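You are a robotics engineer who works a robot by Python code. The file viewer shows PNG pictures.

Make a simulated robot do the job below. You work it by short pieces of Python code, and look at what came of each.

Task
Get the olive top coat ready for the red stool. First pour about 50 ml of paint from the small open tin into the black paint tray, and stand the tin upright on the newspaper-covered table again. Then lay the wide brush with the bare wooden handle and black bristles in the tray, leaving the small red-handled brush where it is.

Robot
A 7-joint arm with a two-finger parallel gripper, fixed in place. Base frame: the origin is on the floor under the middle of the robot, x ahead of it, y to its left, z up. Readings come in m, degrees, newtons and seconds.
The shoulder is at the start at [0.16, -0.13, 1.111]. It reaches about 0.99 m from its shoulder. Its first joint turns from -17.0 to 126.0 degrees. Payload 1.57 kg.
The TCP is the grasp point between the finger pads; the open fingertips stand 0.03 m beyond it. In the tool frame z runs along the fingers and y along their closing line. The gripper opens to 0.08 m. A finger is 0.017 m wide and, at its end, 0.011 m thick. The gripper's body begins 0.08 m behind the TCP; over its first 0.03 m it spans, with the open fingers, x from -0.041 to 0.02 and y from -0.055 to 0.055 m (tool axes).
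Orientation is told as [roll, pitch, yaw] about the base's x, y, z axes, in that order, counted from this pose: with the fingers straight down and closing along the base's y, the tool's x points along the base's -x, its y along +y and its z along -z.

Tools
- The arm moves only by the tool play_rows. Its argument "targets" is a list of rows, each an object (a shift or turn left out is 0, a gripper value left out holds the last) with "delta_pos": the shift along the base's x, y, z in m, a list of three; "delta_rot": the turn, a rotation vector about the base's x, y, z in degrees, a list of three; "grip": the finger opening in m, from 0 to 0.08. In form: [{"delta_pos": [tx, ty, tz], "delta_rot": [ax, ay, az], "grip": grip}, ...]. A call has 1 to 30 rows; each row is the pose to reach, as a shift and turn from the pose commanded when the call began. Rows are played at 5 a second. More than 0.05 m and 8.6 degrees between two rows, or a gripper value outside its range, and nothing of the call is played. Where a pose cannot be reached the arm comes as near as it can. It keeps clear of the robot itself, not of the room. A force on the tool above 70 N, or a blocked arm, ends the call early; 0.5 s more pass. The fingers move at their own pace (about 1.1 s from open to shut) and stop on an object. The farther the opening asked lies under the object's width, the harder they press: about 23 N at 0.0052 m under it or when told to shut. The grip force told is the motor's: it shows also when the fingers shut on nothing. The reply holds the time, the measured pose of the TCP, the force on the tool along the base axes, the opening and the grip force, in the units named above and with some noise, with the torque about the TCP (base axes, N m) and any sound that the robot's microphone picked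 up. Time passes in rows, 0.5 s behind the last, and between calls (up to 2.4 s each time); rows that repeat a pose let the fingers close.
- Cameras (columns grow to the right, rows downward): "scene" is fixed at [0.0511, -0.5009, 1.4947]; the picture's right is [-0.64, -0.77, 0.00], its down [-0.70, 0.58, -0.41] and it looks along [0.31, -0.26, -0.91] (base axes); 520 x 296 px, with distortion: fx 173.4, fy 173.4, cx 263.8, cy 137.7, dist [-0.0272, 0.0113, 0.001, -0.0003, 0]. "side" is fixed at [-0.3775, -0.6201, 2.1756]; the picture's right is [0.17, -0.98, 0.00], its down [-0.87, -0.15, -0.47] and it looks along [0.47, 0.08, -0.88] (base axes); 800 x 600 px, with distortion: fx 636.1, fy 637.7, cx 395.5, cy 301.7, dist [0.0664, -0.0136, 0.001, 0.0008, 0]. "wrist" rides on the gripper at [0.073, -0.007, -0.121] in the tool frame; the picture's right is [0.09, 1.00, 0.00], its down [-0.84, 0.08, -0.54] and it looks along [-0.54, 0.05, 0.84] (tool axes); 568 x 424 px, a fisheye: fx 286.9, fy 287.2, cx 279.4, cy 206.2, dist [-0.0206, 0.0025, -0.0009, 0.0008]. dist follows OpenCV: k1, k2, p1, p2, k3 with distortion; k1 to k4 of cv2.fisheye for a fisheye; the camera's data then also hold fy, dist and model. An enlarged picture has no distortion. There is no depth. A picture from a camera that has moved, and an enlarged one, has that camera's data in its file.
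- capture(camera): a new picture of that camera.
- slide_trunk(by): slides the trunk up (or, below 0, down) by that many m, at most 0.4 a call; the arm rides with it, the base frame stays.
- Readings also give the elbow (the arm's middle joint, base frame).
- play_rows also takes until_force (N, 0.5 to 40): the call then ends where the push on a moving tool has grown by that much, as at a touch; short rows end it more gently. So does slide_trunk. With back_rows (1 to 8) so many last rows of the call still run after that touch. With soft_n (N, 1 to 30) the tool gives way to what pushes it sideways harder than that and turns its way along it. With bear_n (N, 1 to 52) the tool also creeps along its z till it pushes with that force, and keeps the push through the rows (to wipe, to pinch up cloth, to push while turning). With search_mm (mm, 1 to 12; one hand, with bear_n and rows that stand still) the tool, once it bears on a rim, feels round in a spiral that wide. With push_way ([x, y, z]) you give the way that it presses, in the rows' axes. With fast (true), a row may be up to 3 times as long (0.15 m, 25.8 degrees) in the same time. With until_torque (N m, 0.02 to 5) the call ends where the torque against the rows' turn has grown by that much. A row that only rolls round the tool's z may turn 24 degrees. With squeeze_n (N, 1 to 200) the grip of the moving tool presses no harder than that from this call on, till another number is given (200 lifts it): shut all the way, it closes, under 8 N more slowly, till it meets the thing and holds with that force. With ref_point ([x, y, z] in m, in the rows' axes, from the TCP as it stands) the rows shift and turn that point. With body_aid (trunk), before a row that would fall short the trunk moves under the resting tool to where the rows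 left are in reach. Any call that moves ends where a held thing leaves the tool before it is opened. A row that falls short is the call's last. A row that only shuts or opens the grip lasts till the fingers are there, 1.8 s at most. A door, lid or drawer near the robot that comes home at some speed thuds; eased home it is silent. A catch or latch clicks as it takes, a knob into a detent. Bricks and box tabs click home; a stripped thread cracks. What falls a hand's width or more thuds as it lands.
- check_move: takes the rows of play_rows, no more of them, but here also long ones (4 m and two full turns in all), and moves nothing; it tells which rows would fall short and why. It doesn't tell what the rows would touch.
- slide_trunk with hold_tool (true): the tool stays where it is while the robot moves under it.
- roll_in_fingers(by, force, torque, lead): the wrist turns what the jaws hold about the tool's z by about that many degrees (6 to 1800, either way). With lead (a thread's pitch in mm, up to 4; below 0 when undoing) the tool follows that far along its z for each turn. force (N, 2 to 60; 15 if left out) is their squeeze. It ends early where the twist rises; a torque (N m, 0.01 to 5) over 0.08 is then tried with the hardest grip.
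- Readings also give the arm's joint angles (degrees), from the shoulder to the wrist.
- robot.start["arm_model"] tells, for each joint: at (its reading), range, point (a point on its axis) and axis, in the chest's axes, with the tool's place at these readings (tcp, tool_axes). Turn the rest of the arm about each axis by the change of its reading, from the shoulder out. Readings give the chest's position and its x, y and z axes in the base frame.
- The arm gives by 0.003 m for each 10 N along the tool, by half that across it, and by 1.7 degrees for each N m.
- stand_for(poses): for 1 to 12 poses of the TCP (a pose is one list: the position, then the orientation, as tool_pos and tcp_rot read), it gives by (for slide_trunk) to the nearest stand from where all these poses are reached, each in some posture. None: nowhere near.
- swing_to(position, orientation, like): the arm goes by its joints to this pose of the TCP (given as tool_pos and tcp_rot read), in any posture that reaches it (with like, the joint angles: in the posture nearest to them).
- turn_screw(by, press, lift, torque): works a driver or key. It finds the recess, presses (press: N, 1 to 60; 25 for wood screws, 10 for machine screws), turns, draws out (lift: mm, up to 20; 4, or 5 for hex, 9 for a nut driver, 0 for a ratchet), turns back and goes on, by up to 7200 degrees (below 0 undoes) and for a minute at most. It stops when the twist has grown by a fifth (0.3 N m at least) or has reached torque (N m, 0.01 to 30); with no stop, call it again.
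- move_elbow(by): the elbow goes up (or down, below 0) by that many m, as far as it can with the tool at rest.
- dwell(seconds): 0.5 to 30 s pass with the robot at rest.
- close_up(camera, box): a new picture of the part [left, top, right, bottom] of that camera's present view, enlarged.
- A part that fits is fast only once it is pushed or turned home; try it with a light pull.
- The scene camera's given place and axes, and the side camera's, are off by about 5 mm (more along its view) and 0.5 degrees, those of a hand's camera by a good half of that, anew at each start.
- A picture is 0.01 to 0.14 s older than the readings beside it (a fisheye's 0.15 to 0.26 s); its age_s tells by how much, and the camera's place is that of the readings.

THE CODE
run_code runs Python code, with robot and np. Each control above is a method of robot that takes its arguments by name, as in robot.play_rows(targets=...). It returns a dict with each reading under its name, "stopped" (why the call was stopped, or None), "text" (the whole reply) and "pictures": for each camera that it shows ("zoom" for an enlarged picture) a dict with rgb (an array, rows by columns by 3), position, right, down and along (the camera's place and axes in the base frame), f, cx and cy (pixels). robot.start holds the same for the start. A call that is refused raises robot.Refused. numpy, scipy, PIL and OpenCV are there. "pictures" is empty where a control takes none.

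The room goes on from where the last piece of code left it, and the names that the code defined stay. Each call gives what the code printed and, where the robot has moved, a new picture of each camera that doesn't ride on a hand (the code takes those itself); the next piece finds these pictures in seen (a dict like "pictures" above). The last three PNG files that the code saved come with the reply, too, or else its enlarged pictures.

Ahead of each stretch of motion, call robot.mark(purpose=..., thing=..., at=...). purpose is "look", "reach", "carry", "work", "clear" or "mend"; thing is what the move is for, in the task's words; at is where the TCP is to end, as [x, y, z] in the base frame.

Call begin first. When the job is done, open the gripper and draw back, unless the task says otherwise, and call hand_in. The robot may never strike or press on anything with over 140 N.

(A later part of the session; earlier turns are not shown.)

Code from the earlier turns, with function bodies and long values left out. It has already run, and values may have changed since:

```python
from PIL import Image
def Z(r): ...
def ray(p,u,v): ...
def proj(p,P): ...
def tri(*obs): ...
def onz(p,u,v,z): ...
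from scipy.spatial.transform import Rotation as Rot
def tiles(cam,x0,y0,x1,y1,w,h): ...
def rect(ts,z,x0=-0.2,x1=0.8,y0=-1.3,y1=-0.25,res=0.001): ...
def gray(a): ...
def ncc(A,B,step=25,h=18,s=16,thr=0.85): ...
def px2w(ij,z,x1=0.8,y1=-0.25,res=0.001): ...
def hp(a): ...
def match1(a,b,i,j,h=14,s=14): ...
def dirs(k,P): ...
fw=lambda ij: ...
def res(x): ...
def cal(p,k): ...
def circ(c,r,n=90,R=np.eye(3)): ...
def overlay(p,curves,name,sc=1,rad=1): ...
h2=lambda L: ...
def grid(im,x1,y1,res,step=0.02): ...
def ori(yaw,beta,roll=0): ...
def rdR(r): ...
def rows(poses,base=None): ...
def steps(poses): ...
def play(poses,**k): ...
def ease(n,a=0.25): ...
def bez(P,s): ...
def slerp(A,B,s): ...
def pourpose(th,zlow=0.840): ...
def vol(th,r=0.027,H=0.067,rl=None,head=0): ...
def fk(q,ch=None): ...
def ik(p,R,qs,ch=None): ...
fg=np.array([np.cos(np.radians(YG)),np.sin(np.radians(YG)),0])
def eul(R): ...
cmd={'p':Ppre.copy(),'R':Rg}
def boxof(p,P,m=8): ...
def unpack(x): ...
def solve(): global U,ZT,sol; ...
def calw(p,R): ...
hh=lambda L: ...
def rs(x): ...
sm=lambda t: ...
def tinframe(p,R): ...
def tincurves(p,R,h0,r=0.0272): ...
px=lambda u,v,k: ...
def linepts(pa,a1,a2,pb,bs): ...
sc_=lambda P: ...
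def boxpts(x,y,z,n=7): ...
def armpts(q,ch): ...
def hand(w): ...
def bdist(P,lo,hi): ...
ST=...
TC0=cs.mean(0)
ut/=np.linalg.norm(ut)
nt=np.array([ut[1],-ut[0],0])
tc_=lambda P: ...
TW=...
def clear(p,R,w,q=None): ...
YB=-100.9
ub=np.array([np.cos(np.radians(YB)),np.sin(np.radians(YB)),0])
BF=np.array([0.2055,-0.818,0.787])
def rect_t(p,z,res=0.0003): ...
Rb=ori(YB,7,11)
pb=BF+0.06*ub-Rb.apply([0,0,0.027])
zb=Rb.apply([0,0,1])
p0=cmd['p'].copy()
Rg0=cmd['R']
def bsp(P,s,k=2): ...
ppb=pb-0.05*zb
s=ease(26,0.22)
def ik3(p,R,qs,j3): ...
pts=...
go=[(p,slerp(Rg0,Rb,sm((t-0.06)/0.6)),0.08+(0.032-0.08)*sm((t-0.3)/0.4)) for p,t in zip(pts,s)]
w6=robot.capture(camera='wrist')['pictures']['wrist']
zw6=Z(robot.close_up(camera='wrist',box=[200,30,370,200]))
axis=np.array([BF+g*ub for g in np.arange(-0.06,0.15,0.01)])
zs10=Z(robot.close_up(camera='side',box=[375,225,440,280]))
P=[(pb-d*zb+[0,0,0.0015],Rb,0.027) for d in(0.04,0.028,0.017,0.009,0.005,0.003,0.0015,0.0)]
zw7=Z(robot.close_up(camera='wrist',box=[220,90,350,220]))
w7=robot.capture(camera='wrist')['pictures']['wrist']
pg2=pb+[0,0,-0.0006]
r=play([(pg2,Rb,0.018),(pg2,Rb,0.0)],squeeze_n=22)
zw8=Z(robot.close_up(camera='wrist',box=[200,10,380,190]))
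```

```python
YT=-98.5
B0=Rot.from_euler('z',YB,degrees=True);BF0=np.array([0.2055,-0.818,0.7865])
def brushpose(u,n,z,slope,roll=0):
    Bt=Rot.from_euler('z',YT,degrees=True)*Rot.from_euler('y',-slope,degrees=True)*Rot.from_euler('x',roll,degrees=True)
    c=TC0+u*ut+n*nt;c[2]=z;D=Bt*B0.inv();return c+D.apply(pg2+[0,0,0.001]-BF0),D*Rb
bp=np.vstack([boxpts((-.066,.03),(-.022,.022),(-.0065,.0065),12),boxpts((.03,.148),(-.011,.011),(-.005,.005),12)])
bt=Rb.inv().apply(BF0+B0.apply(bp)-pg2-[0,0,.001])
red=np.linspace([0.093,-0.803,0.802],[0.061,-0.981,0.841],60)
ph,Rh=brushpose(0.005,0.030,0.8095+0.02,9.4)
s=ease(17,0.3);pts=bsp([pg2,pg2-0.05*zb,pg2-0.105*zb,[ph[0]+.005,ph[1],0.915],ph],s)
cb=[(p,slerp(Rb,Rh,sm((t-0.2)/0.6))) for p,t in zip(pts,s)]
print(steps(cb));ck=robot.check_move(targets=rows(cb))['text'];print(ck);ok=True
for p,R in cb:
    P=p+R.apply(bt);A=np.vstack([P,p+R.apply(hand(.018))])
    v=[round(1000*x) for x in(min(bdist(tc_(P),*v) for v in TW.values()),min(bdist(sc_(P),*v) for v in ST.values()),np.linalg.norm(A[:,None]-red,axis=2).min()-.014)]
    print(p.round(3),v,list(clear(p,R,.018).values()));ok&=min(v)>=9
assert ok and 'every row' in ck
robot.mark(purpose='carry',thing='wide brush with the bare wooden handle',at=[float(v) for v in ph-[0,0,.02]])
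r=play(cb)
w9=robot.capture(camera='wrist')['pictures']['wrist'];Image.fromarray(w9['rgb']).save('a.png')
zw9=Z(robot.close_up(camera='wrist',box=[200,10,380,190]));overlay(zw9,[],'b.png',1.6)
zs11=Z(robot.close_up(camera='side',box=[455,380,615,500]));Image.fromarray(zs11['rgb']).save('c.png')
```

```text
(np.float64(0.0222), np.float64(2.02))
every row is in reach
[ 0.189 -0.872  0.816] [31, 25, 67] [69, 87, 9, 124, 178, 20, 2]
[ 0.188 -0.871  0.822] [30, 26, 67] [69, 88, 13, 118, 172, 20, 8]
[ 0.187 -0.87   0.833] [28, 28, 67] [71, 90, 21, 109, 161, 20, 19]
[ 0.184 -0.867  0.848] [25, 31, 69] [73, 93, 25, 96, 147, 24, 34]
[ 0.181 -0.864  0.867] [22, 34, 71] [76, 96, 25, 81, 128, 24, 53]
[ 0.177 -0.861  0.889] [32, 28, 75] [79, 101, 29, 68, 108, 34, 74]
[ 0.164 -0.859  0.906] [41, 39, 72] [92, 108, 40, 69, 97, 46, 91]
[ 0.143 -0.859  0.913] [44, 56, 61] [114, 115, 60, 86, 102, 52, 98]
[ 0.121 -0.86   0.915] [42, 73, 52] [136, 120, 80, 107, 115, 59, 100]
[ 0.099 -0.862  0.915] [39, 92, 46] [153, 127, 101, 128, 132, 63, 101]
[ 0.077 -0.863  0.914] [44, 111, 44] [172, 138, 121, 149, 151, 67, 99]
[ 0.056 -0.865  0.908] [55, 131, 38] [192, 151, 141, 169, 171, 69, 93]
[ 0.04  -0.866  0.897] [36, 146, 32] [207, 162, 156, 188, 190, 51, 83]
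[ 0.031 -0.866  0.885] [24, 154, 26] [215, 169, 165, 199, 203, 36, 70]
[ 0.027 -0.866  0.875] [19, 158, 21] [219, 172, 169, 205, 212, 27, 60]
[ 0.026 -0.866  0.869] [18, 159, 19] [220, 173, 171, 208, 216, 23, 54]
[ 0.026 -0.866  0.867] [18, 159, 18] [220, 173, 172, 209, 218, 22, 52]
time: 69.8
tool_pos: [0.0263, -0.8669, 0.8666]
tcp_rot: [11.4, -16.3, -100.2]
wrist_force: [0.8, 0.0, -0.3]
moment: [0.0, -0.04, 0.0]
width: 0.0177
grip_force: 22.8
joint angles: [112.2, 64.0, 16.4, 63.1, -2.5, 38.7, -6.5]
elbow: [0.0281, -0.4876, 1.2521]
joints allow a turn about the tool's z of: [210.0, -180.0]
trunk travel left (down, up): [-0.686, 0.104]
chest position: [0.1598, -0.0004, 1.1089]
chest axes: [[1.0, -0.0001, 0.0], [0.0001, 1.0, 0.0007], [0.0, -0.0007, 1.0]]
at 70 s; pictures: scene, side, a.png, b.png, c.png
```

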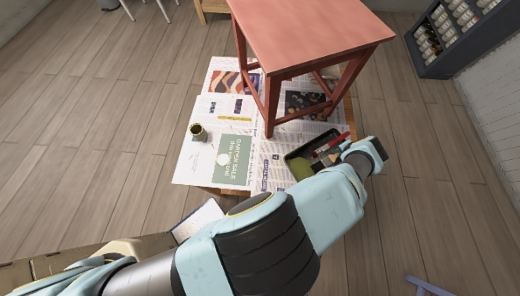

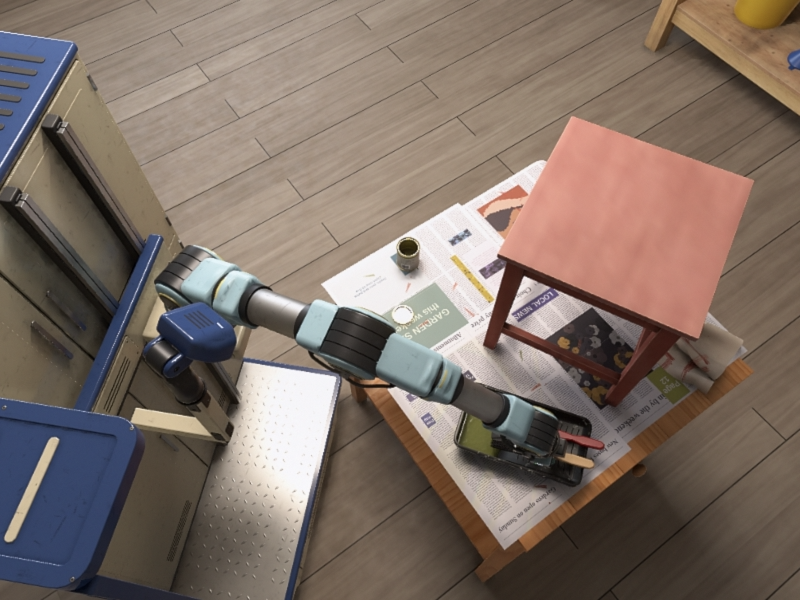

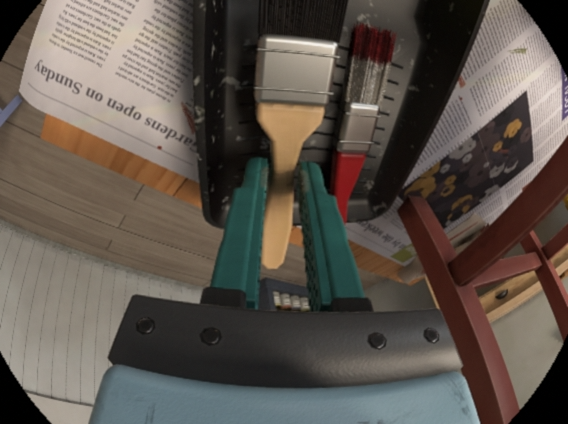

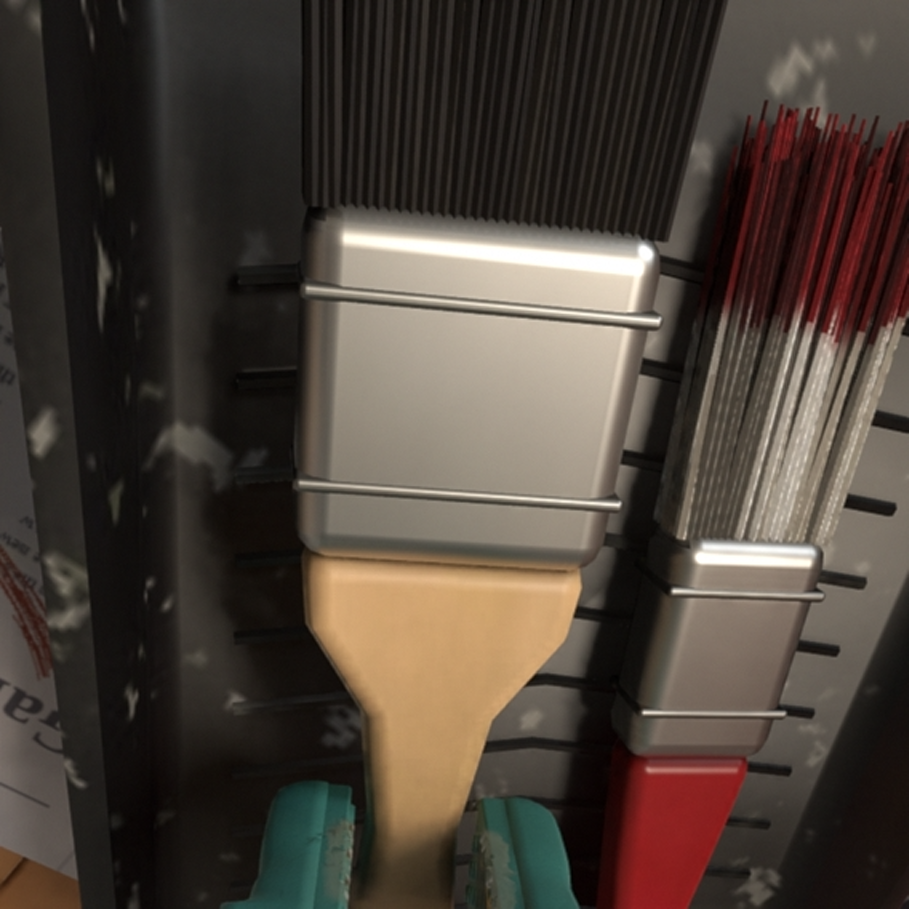

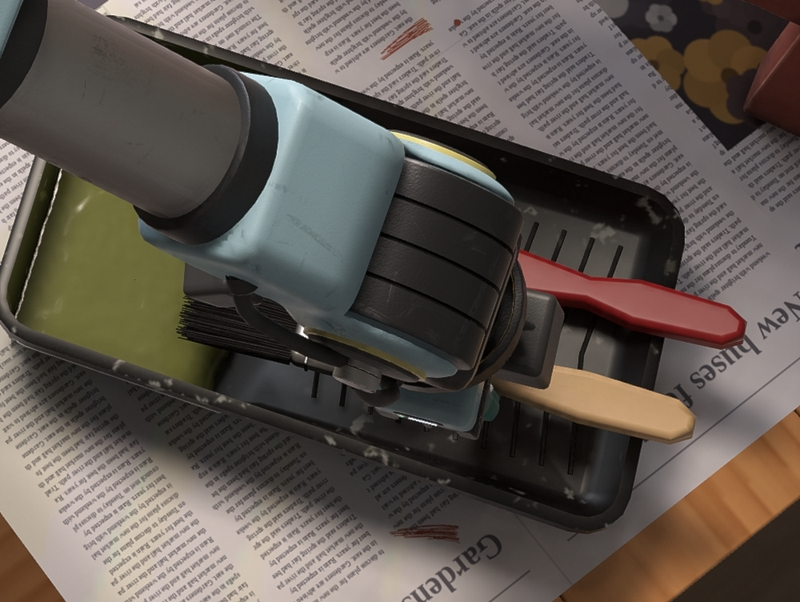

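```python
pl=ph-[0,0,0.02]
robot.mark(purpose='carry',thing='wide brush with the bare wooden handle',at=[float(v) for v in pl])
r=play([(pl+[0,0,dz],Rh) for dz in(0.016,0.011,0.007,0.004,0.002,0.0005,-0.001,-0.0025,-0.004,-0.0055)],until_force=2.0);print(pl)
w10=robot.capture(camera='wrist')['pictures']['wrist'];Image.fromarray(w10['rgb']).save('a.png')
zw10=Z(robot.close_up(camera='wrist',box=[200,10,380,190]));overlay(zw10,[],'b.png',1.6)
zs12=Z(robot.close_up(camera='side',box=[455,380,615,500]));Image.fromarray(zs12['rgb']).save('c.png')
```

```text
time: 71.5
tool_pos: [0.026, -0.8666, 0.8515]
tcp_rot: [11.3, -16.6, -100.2]
wrist_force: [-0.2, -0.3, 0.6]
moment: [-0.06, -0.01, -0.02]
width: 0.0175
grip_force: 22.3
joint angles: [112.0, 65.3, 16.3, 63.0, -2.4, 37.4, -6.8]
elbow: [0.0282, -0.4889, 1.2442]
joints allow a turn about the tool's z of: [210.0, -180.0]
trunk travel left (down, up): [-0.685, 0.105]
chest position: [0.1598, -0.0004, 1.1089]
chest axes: [[1.0, 0.0, 0.0], [0.0, 1.0, 0.0007], [0.0, -0.0007, 1.0]]
stopped in row 6: the force on the tool changed by as much as was asked; the commanded pose now lies on the row's line, as far along as the tool got
[ 0.0258 -0.8665  0.8466]
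at 72 s; pictures: scene, side, a.png, b.png, c.png
```

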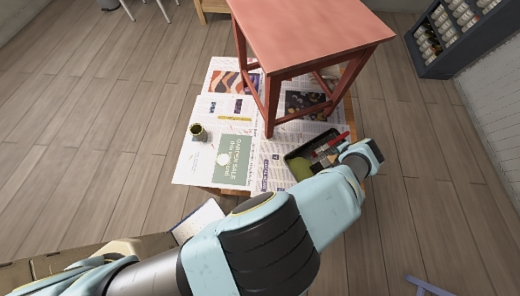

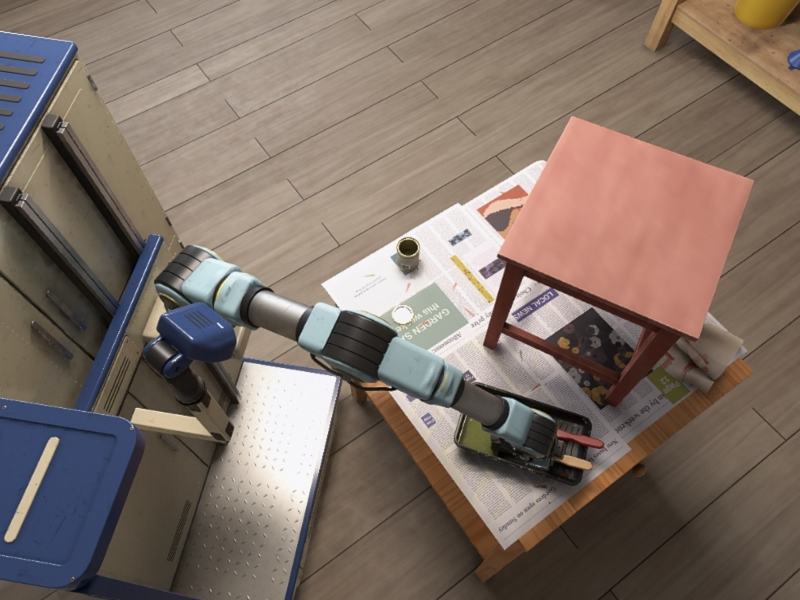

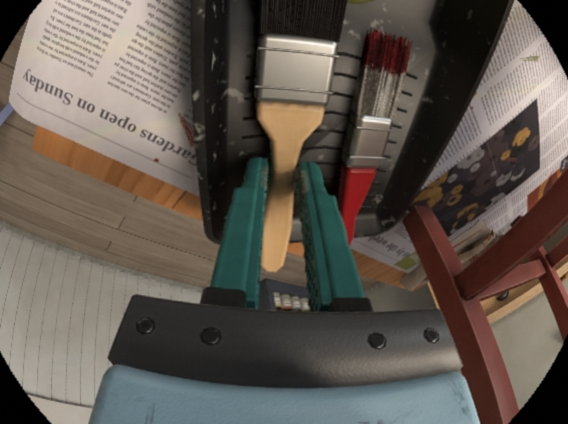

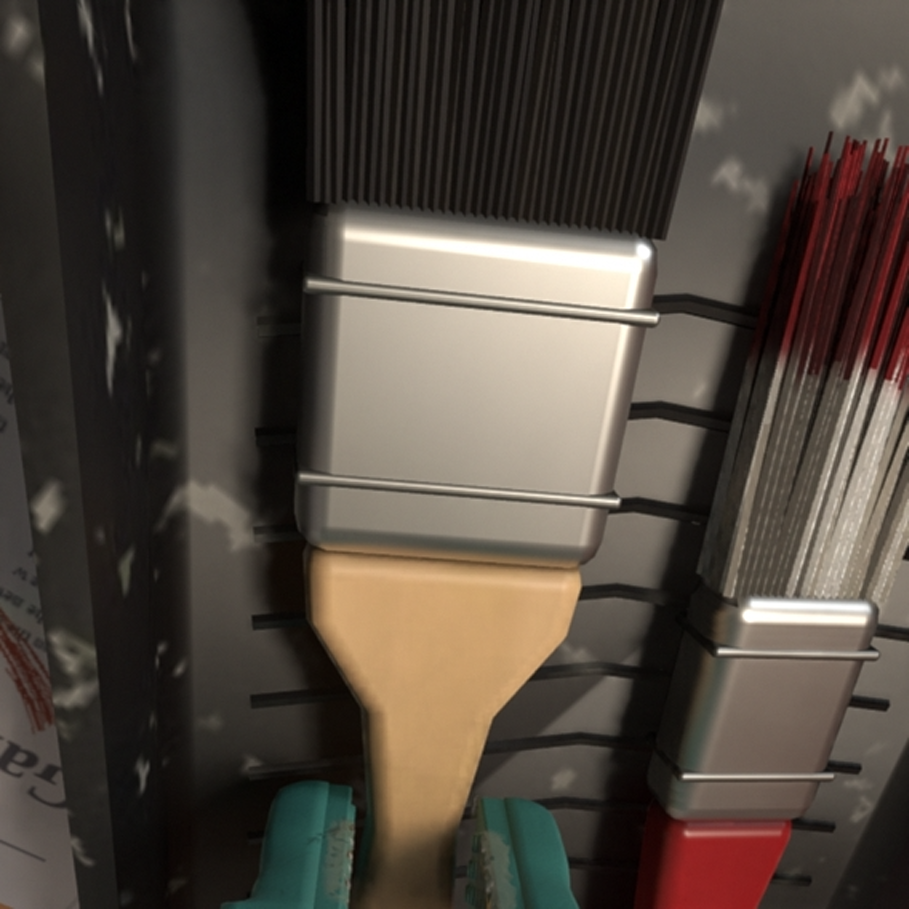

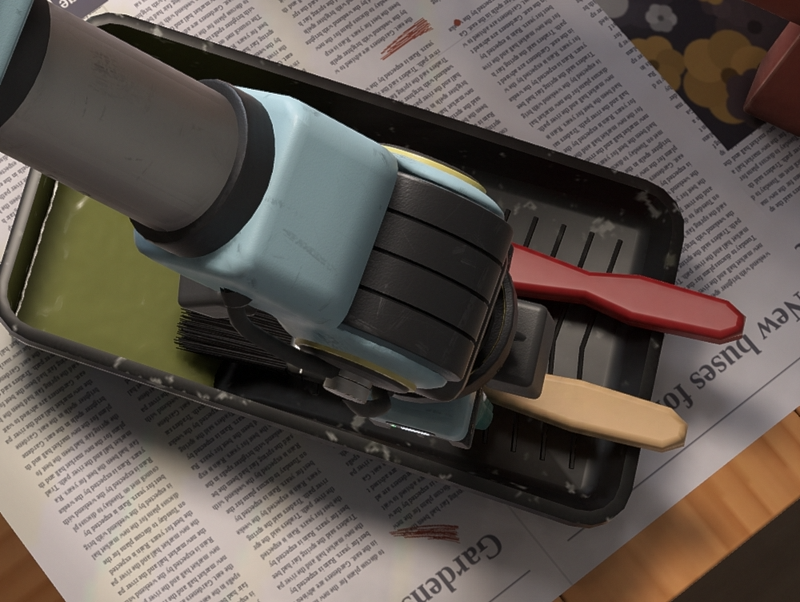

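```python
piv=TC0+0.128*ut+0.03*nt;piv[2]=0.828
axl=np.array([-np.sin(np.radians(YT)),np.cos(np.radians(YT)),0])
pc,Rc=cmd['p'].copy(),cmd['R']
def pv(a):
    D=Rot.from_rotvec(-axl*np.radians(a));return piv+D.apply(pc-piv)+[0,0,0.0002*a],D*Rc
print(pv(1.8)[0]-pc)
robot.mark(purpose='carry',thing='wide brush with the bare wooden handle',at=[float(v) for v in pv(1.8)[0]])
r=play([pv(0.9),pv(1.8),(*pv(1.8),0.030)])
w11=robot.capture(camera='wrist')['pictures']['wrist'];Image.fromarray(w11['rgb']).save('a.png')
zs13=Z(robot.close_up(camera='side',box=[455,380,615,500]));Image.fromarray(zs13['rgb']).save('c.png')
```

```text
[ 0.0001  0.0007 -0.0019]
time: 72.9
tool_pos: [0.0258, -0.8658, 0.8497]
tcp_rot: [11.6, -18.1, -100.2]
wrist_force: [0.6, -0.2, -0.7]
moment: [0.0, -0.02, 0.01]
width: 0.0293
grip_force: 0.0
joint angles: [112.6, 64.7, 16.7, 65.3, -2.4, 34.3, -7.4]
elbow: [0.0252, -0.4871, 1.2486]
joints allow a turn about the tool's z of: [210.0, -180.0]
trunk travel left (down, up): [-0.685, 0.105]
chest position: [0.1598, -0.0004, 1.1089]
chest axes: [[1.0, 0.0, 0.0], [0.0, 1.0, 0.0007], [0.0, -0.0007, 1.0]]
at 73 s; pictures: scene, side, a.png, c.png
```

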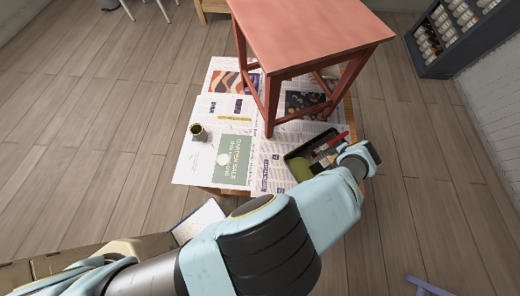

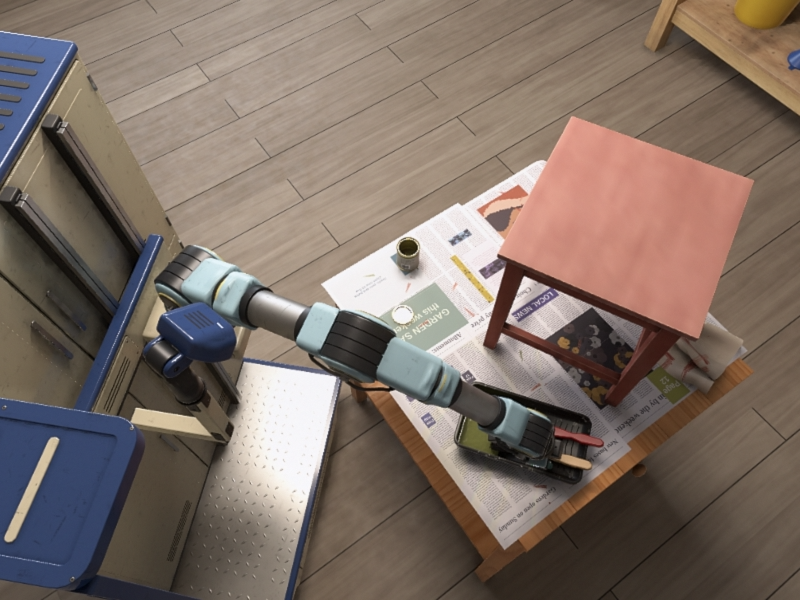

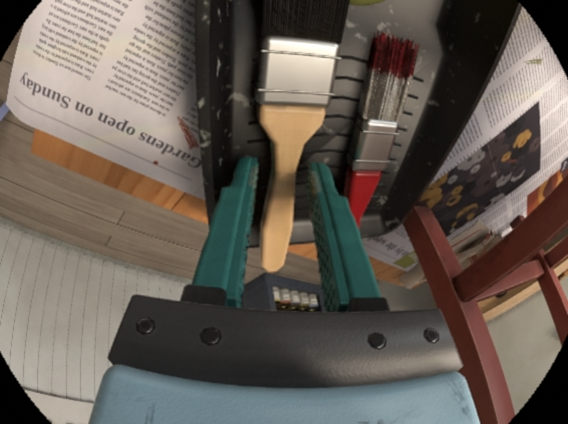

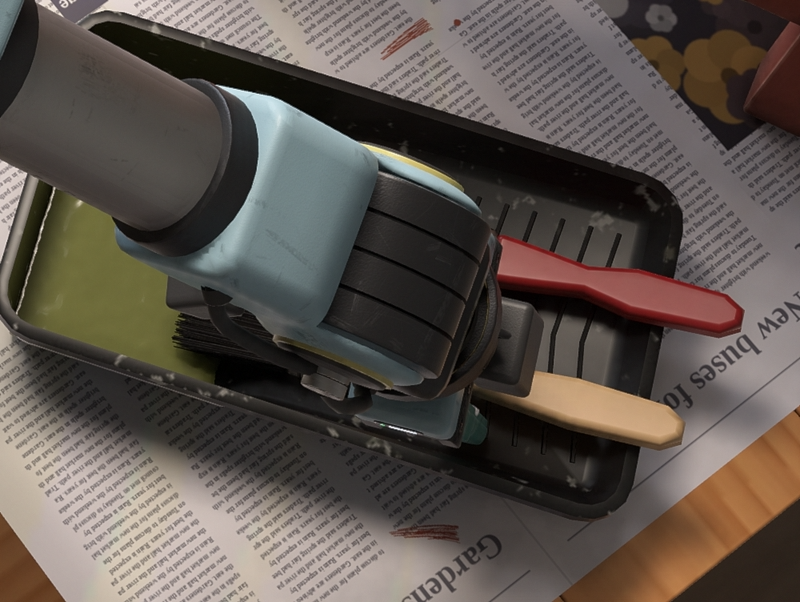

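```python
pc,Rc=cmd['p'].copy(),cmd['R'];zc=Rc.apply([0,0,1]);pend=np.array([0.02,-0.74,1.03])
s=ease(12,0.35);pts=bsp([pc,pc-0.07*zc,pc-0.13*zc,pend],s)
out=[(p,Rc,0.03+0.05*sm((t-0.22)/0.6)) for p,t in zip(pts,s)]
ck=robot.check_move(targets=rows(out))['text'];print(ck,steps(out));assert 'every row' in ck
robot.mark(purpose='clear',thing='wide brush with the bare wooden handle',at=[float(v) for v in pend])
r=play(out)
w12=robot.capture(camera='wrist')['pictures']['wrist'];Image.fromarray(w12['rgb']).save('a.png')
zs14=Z(robot.close_up(camera='side',box=[430,340,630,500]));Image.fromarray(zs14['rgb']).save('b.png')
zs15=Z(robot.close_up(camera='side',box=[350,210,480,340]));Image.fromarray(zs15['rgb']).save('c.png')
```

```text
every row is in reach (np.float64(0.0292), np.float64(0.0))
time: 76.4
tool_pos: [0.0186, -0.7399, 1.0326]
tcp_rot: [11.4, -17.9, -100.1]
wrist_force: [0.9, -0.6, 0.8]
moment: [-0.03, -0.04, 0.04]
width: 0.0798
grip_force: 0.0
joint angles: [113.5, 33.4, 8.0, 93.5, 15.1, 38.1, -19.8]
elbow: [0.0642, -0.3685, 1.4233]
joints allow a turn about the tool's z of: [220.0, -160.0]
trunk travel left (down, up): [-0.685, 0.105]
chest position: [0.1598, -0.0001, 1.1087]
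chest axes: [[1.0, 0.0, 0.0], [0.0, 1.0, 0.0004], [0.0, -0.0004, 1.0]]
at 76 s; pictures: scene, side, a.png, b.png, c.png
```

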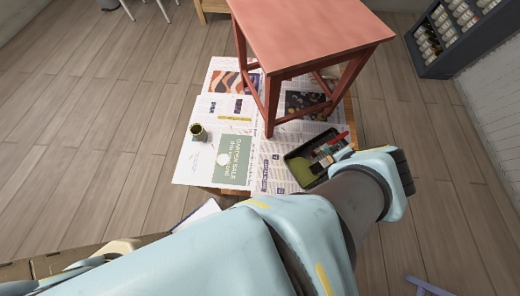

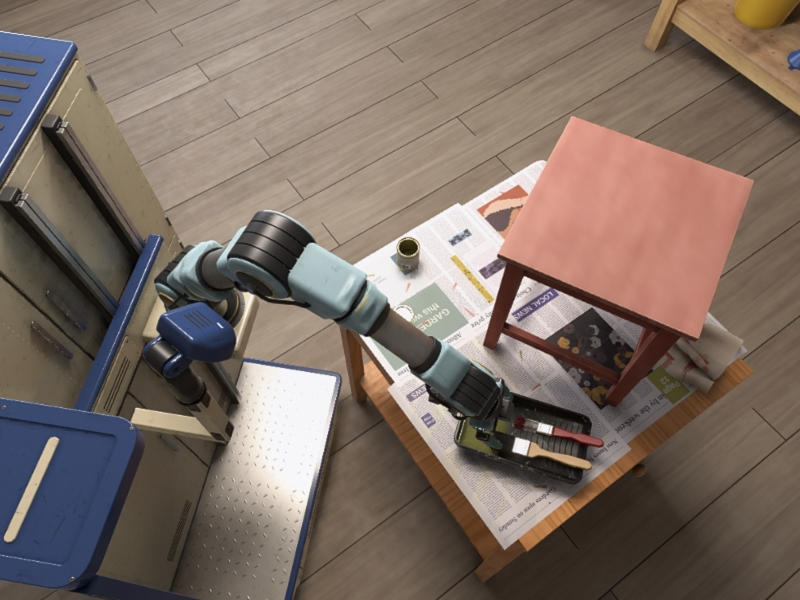

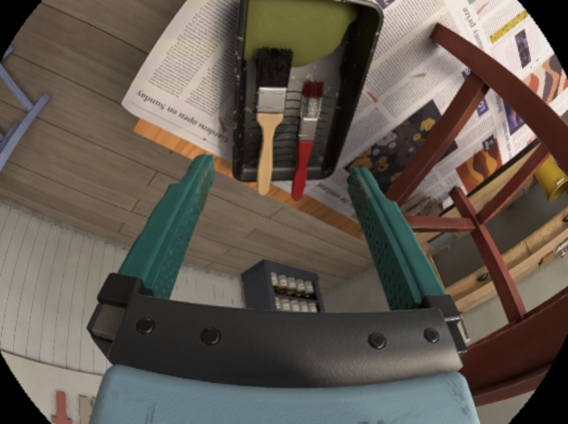

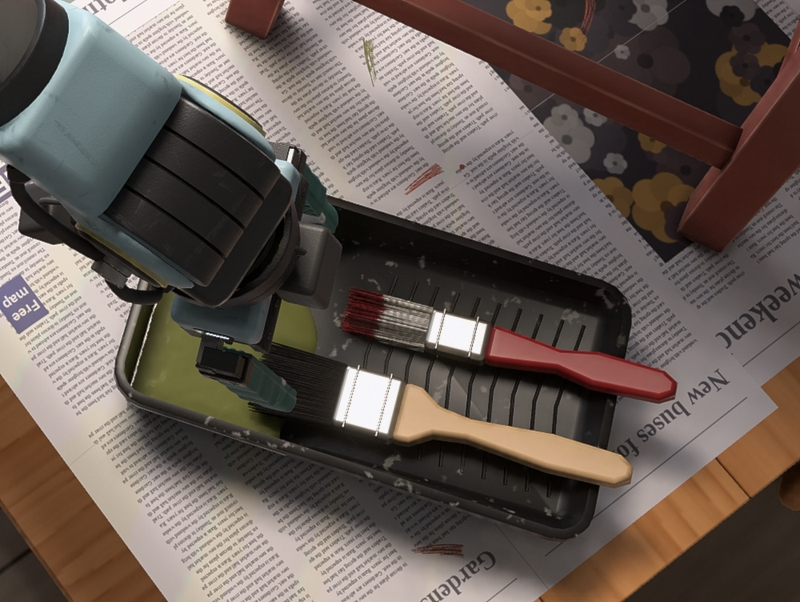

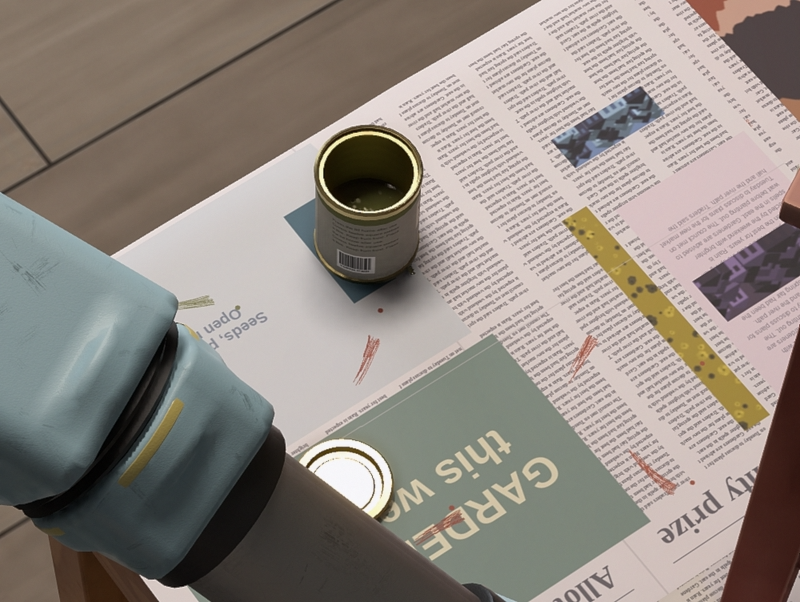

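```python
robot.close_up(camera='wrist',box=[200,0,410,210]);robot.close_up(camera='side',box=[375,228,440,283]);robot.close_up(camera='scene',box=[170,115,290,195])
```

```text
at 76 s; pictures: 177_zoom.png, 178_zoom.png, 179_zoom.png
```

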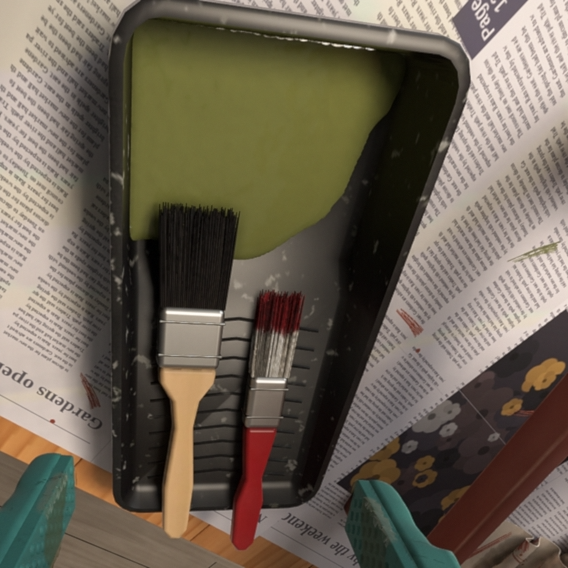

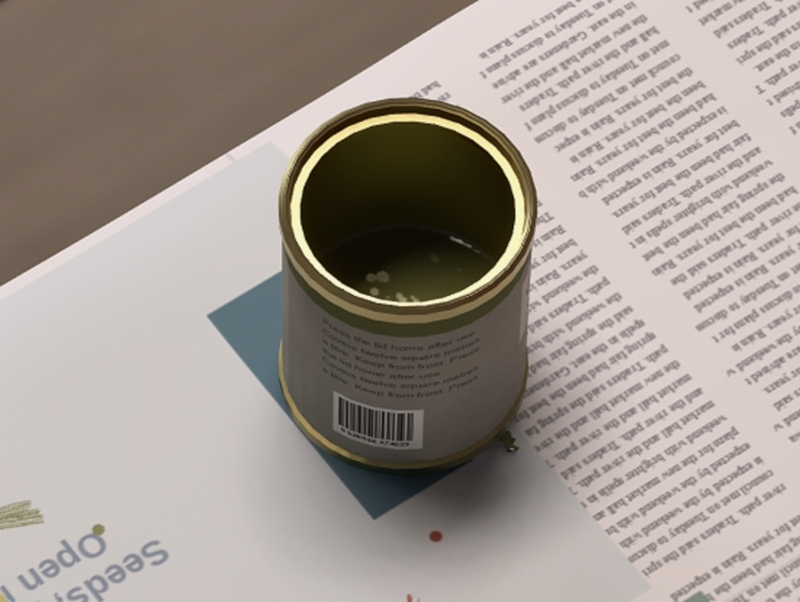

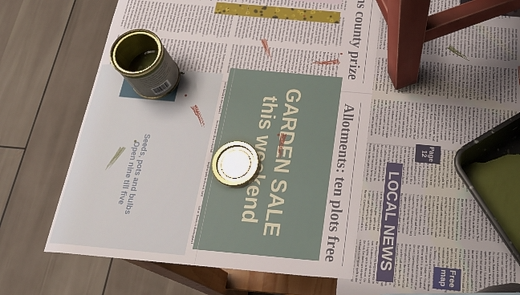

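Request:
hand_in()

```text
Handed in.
```

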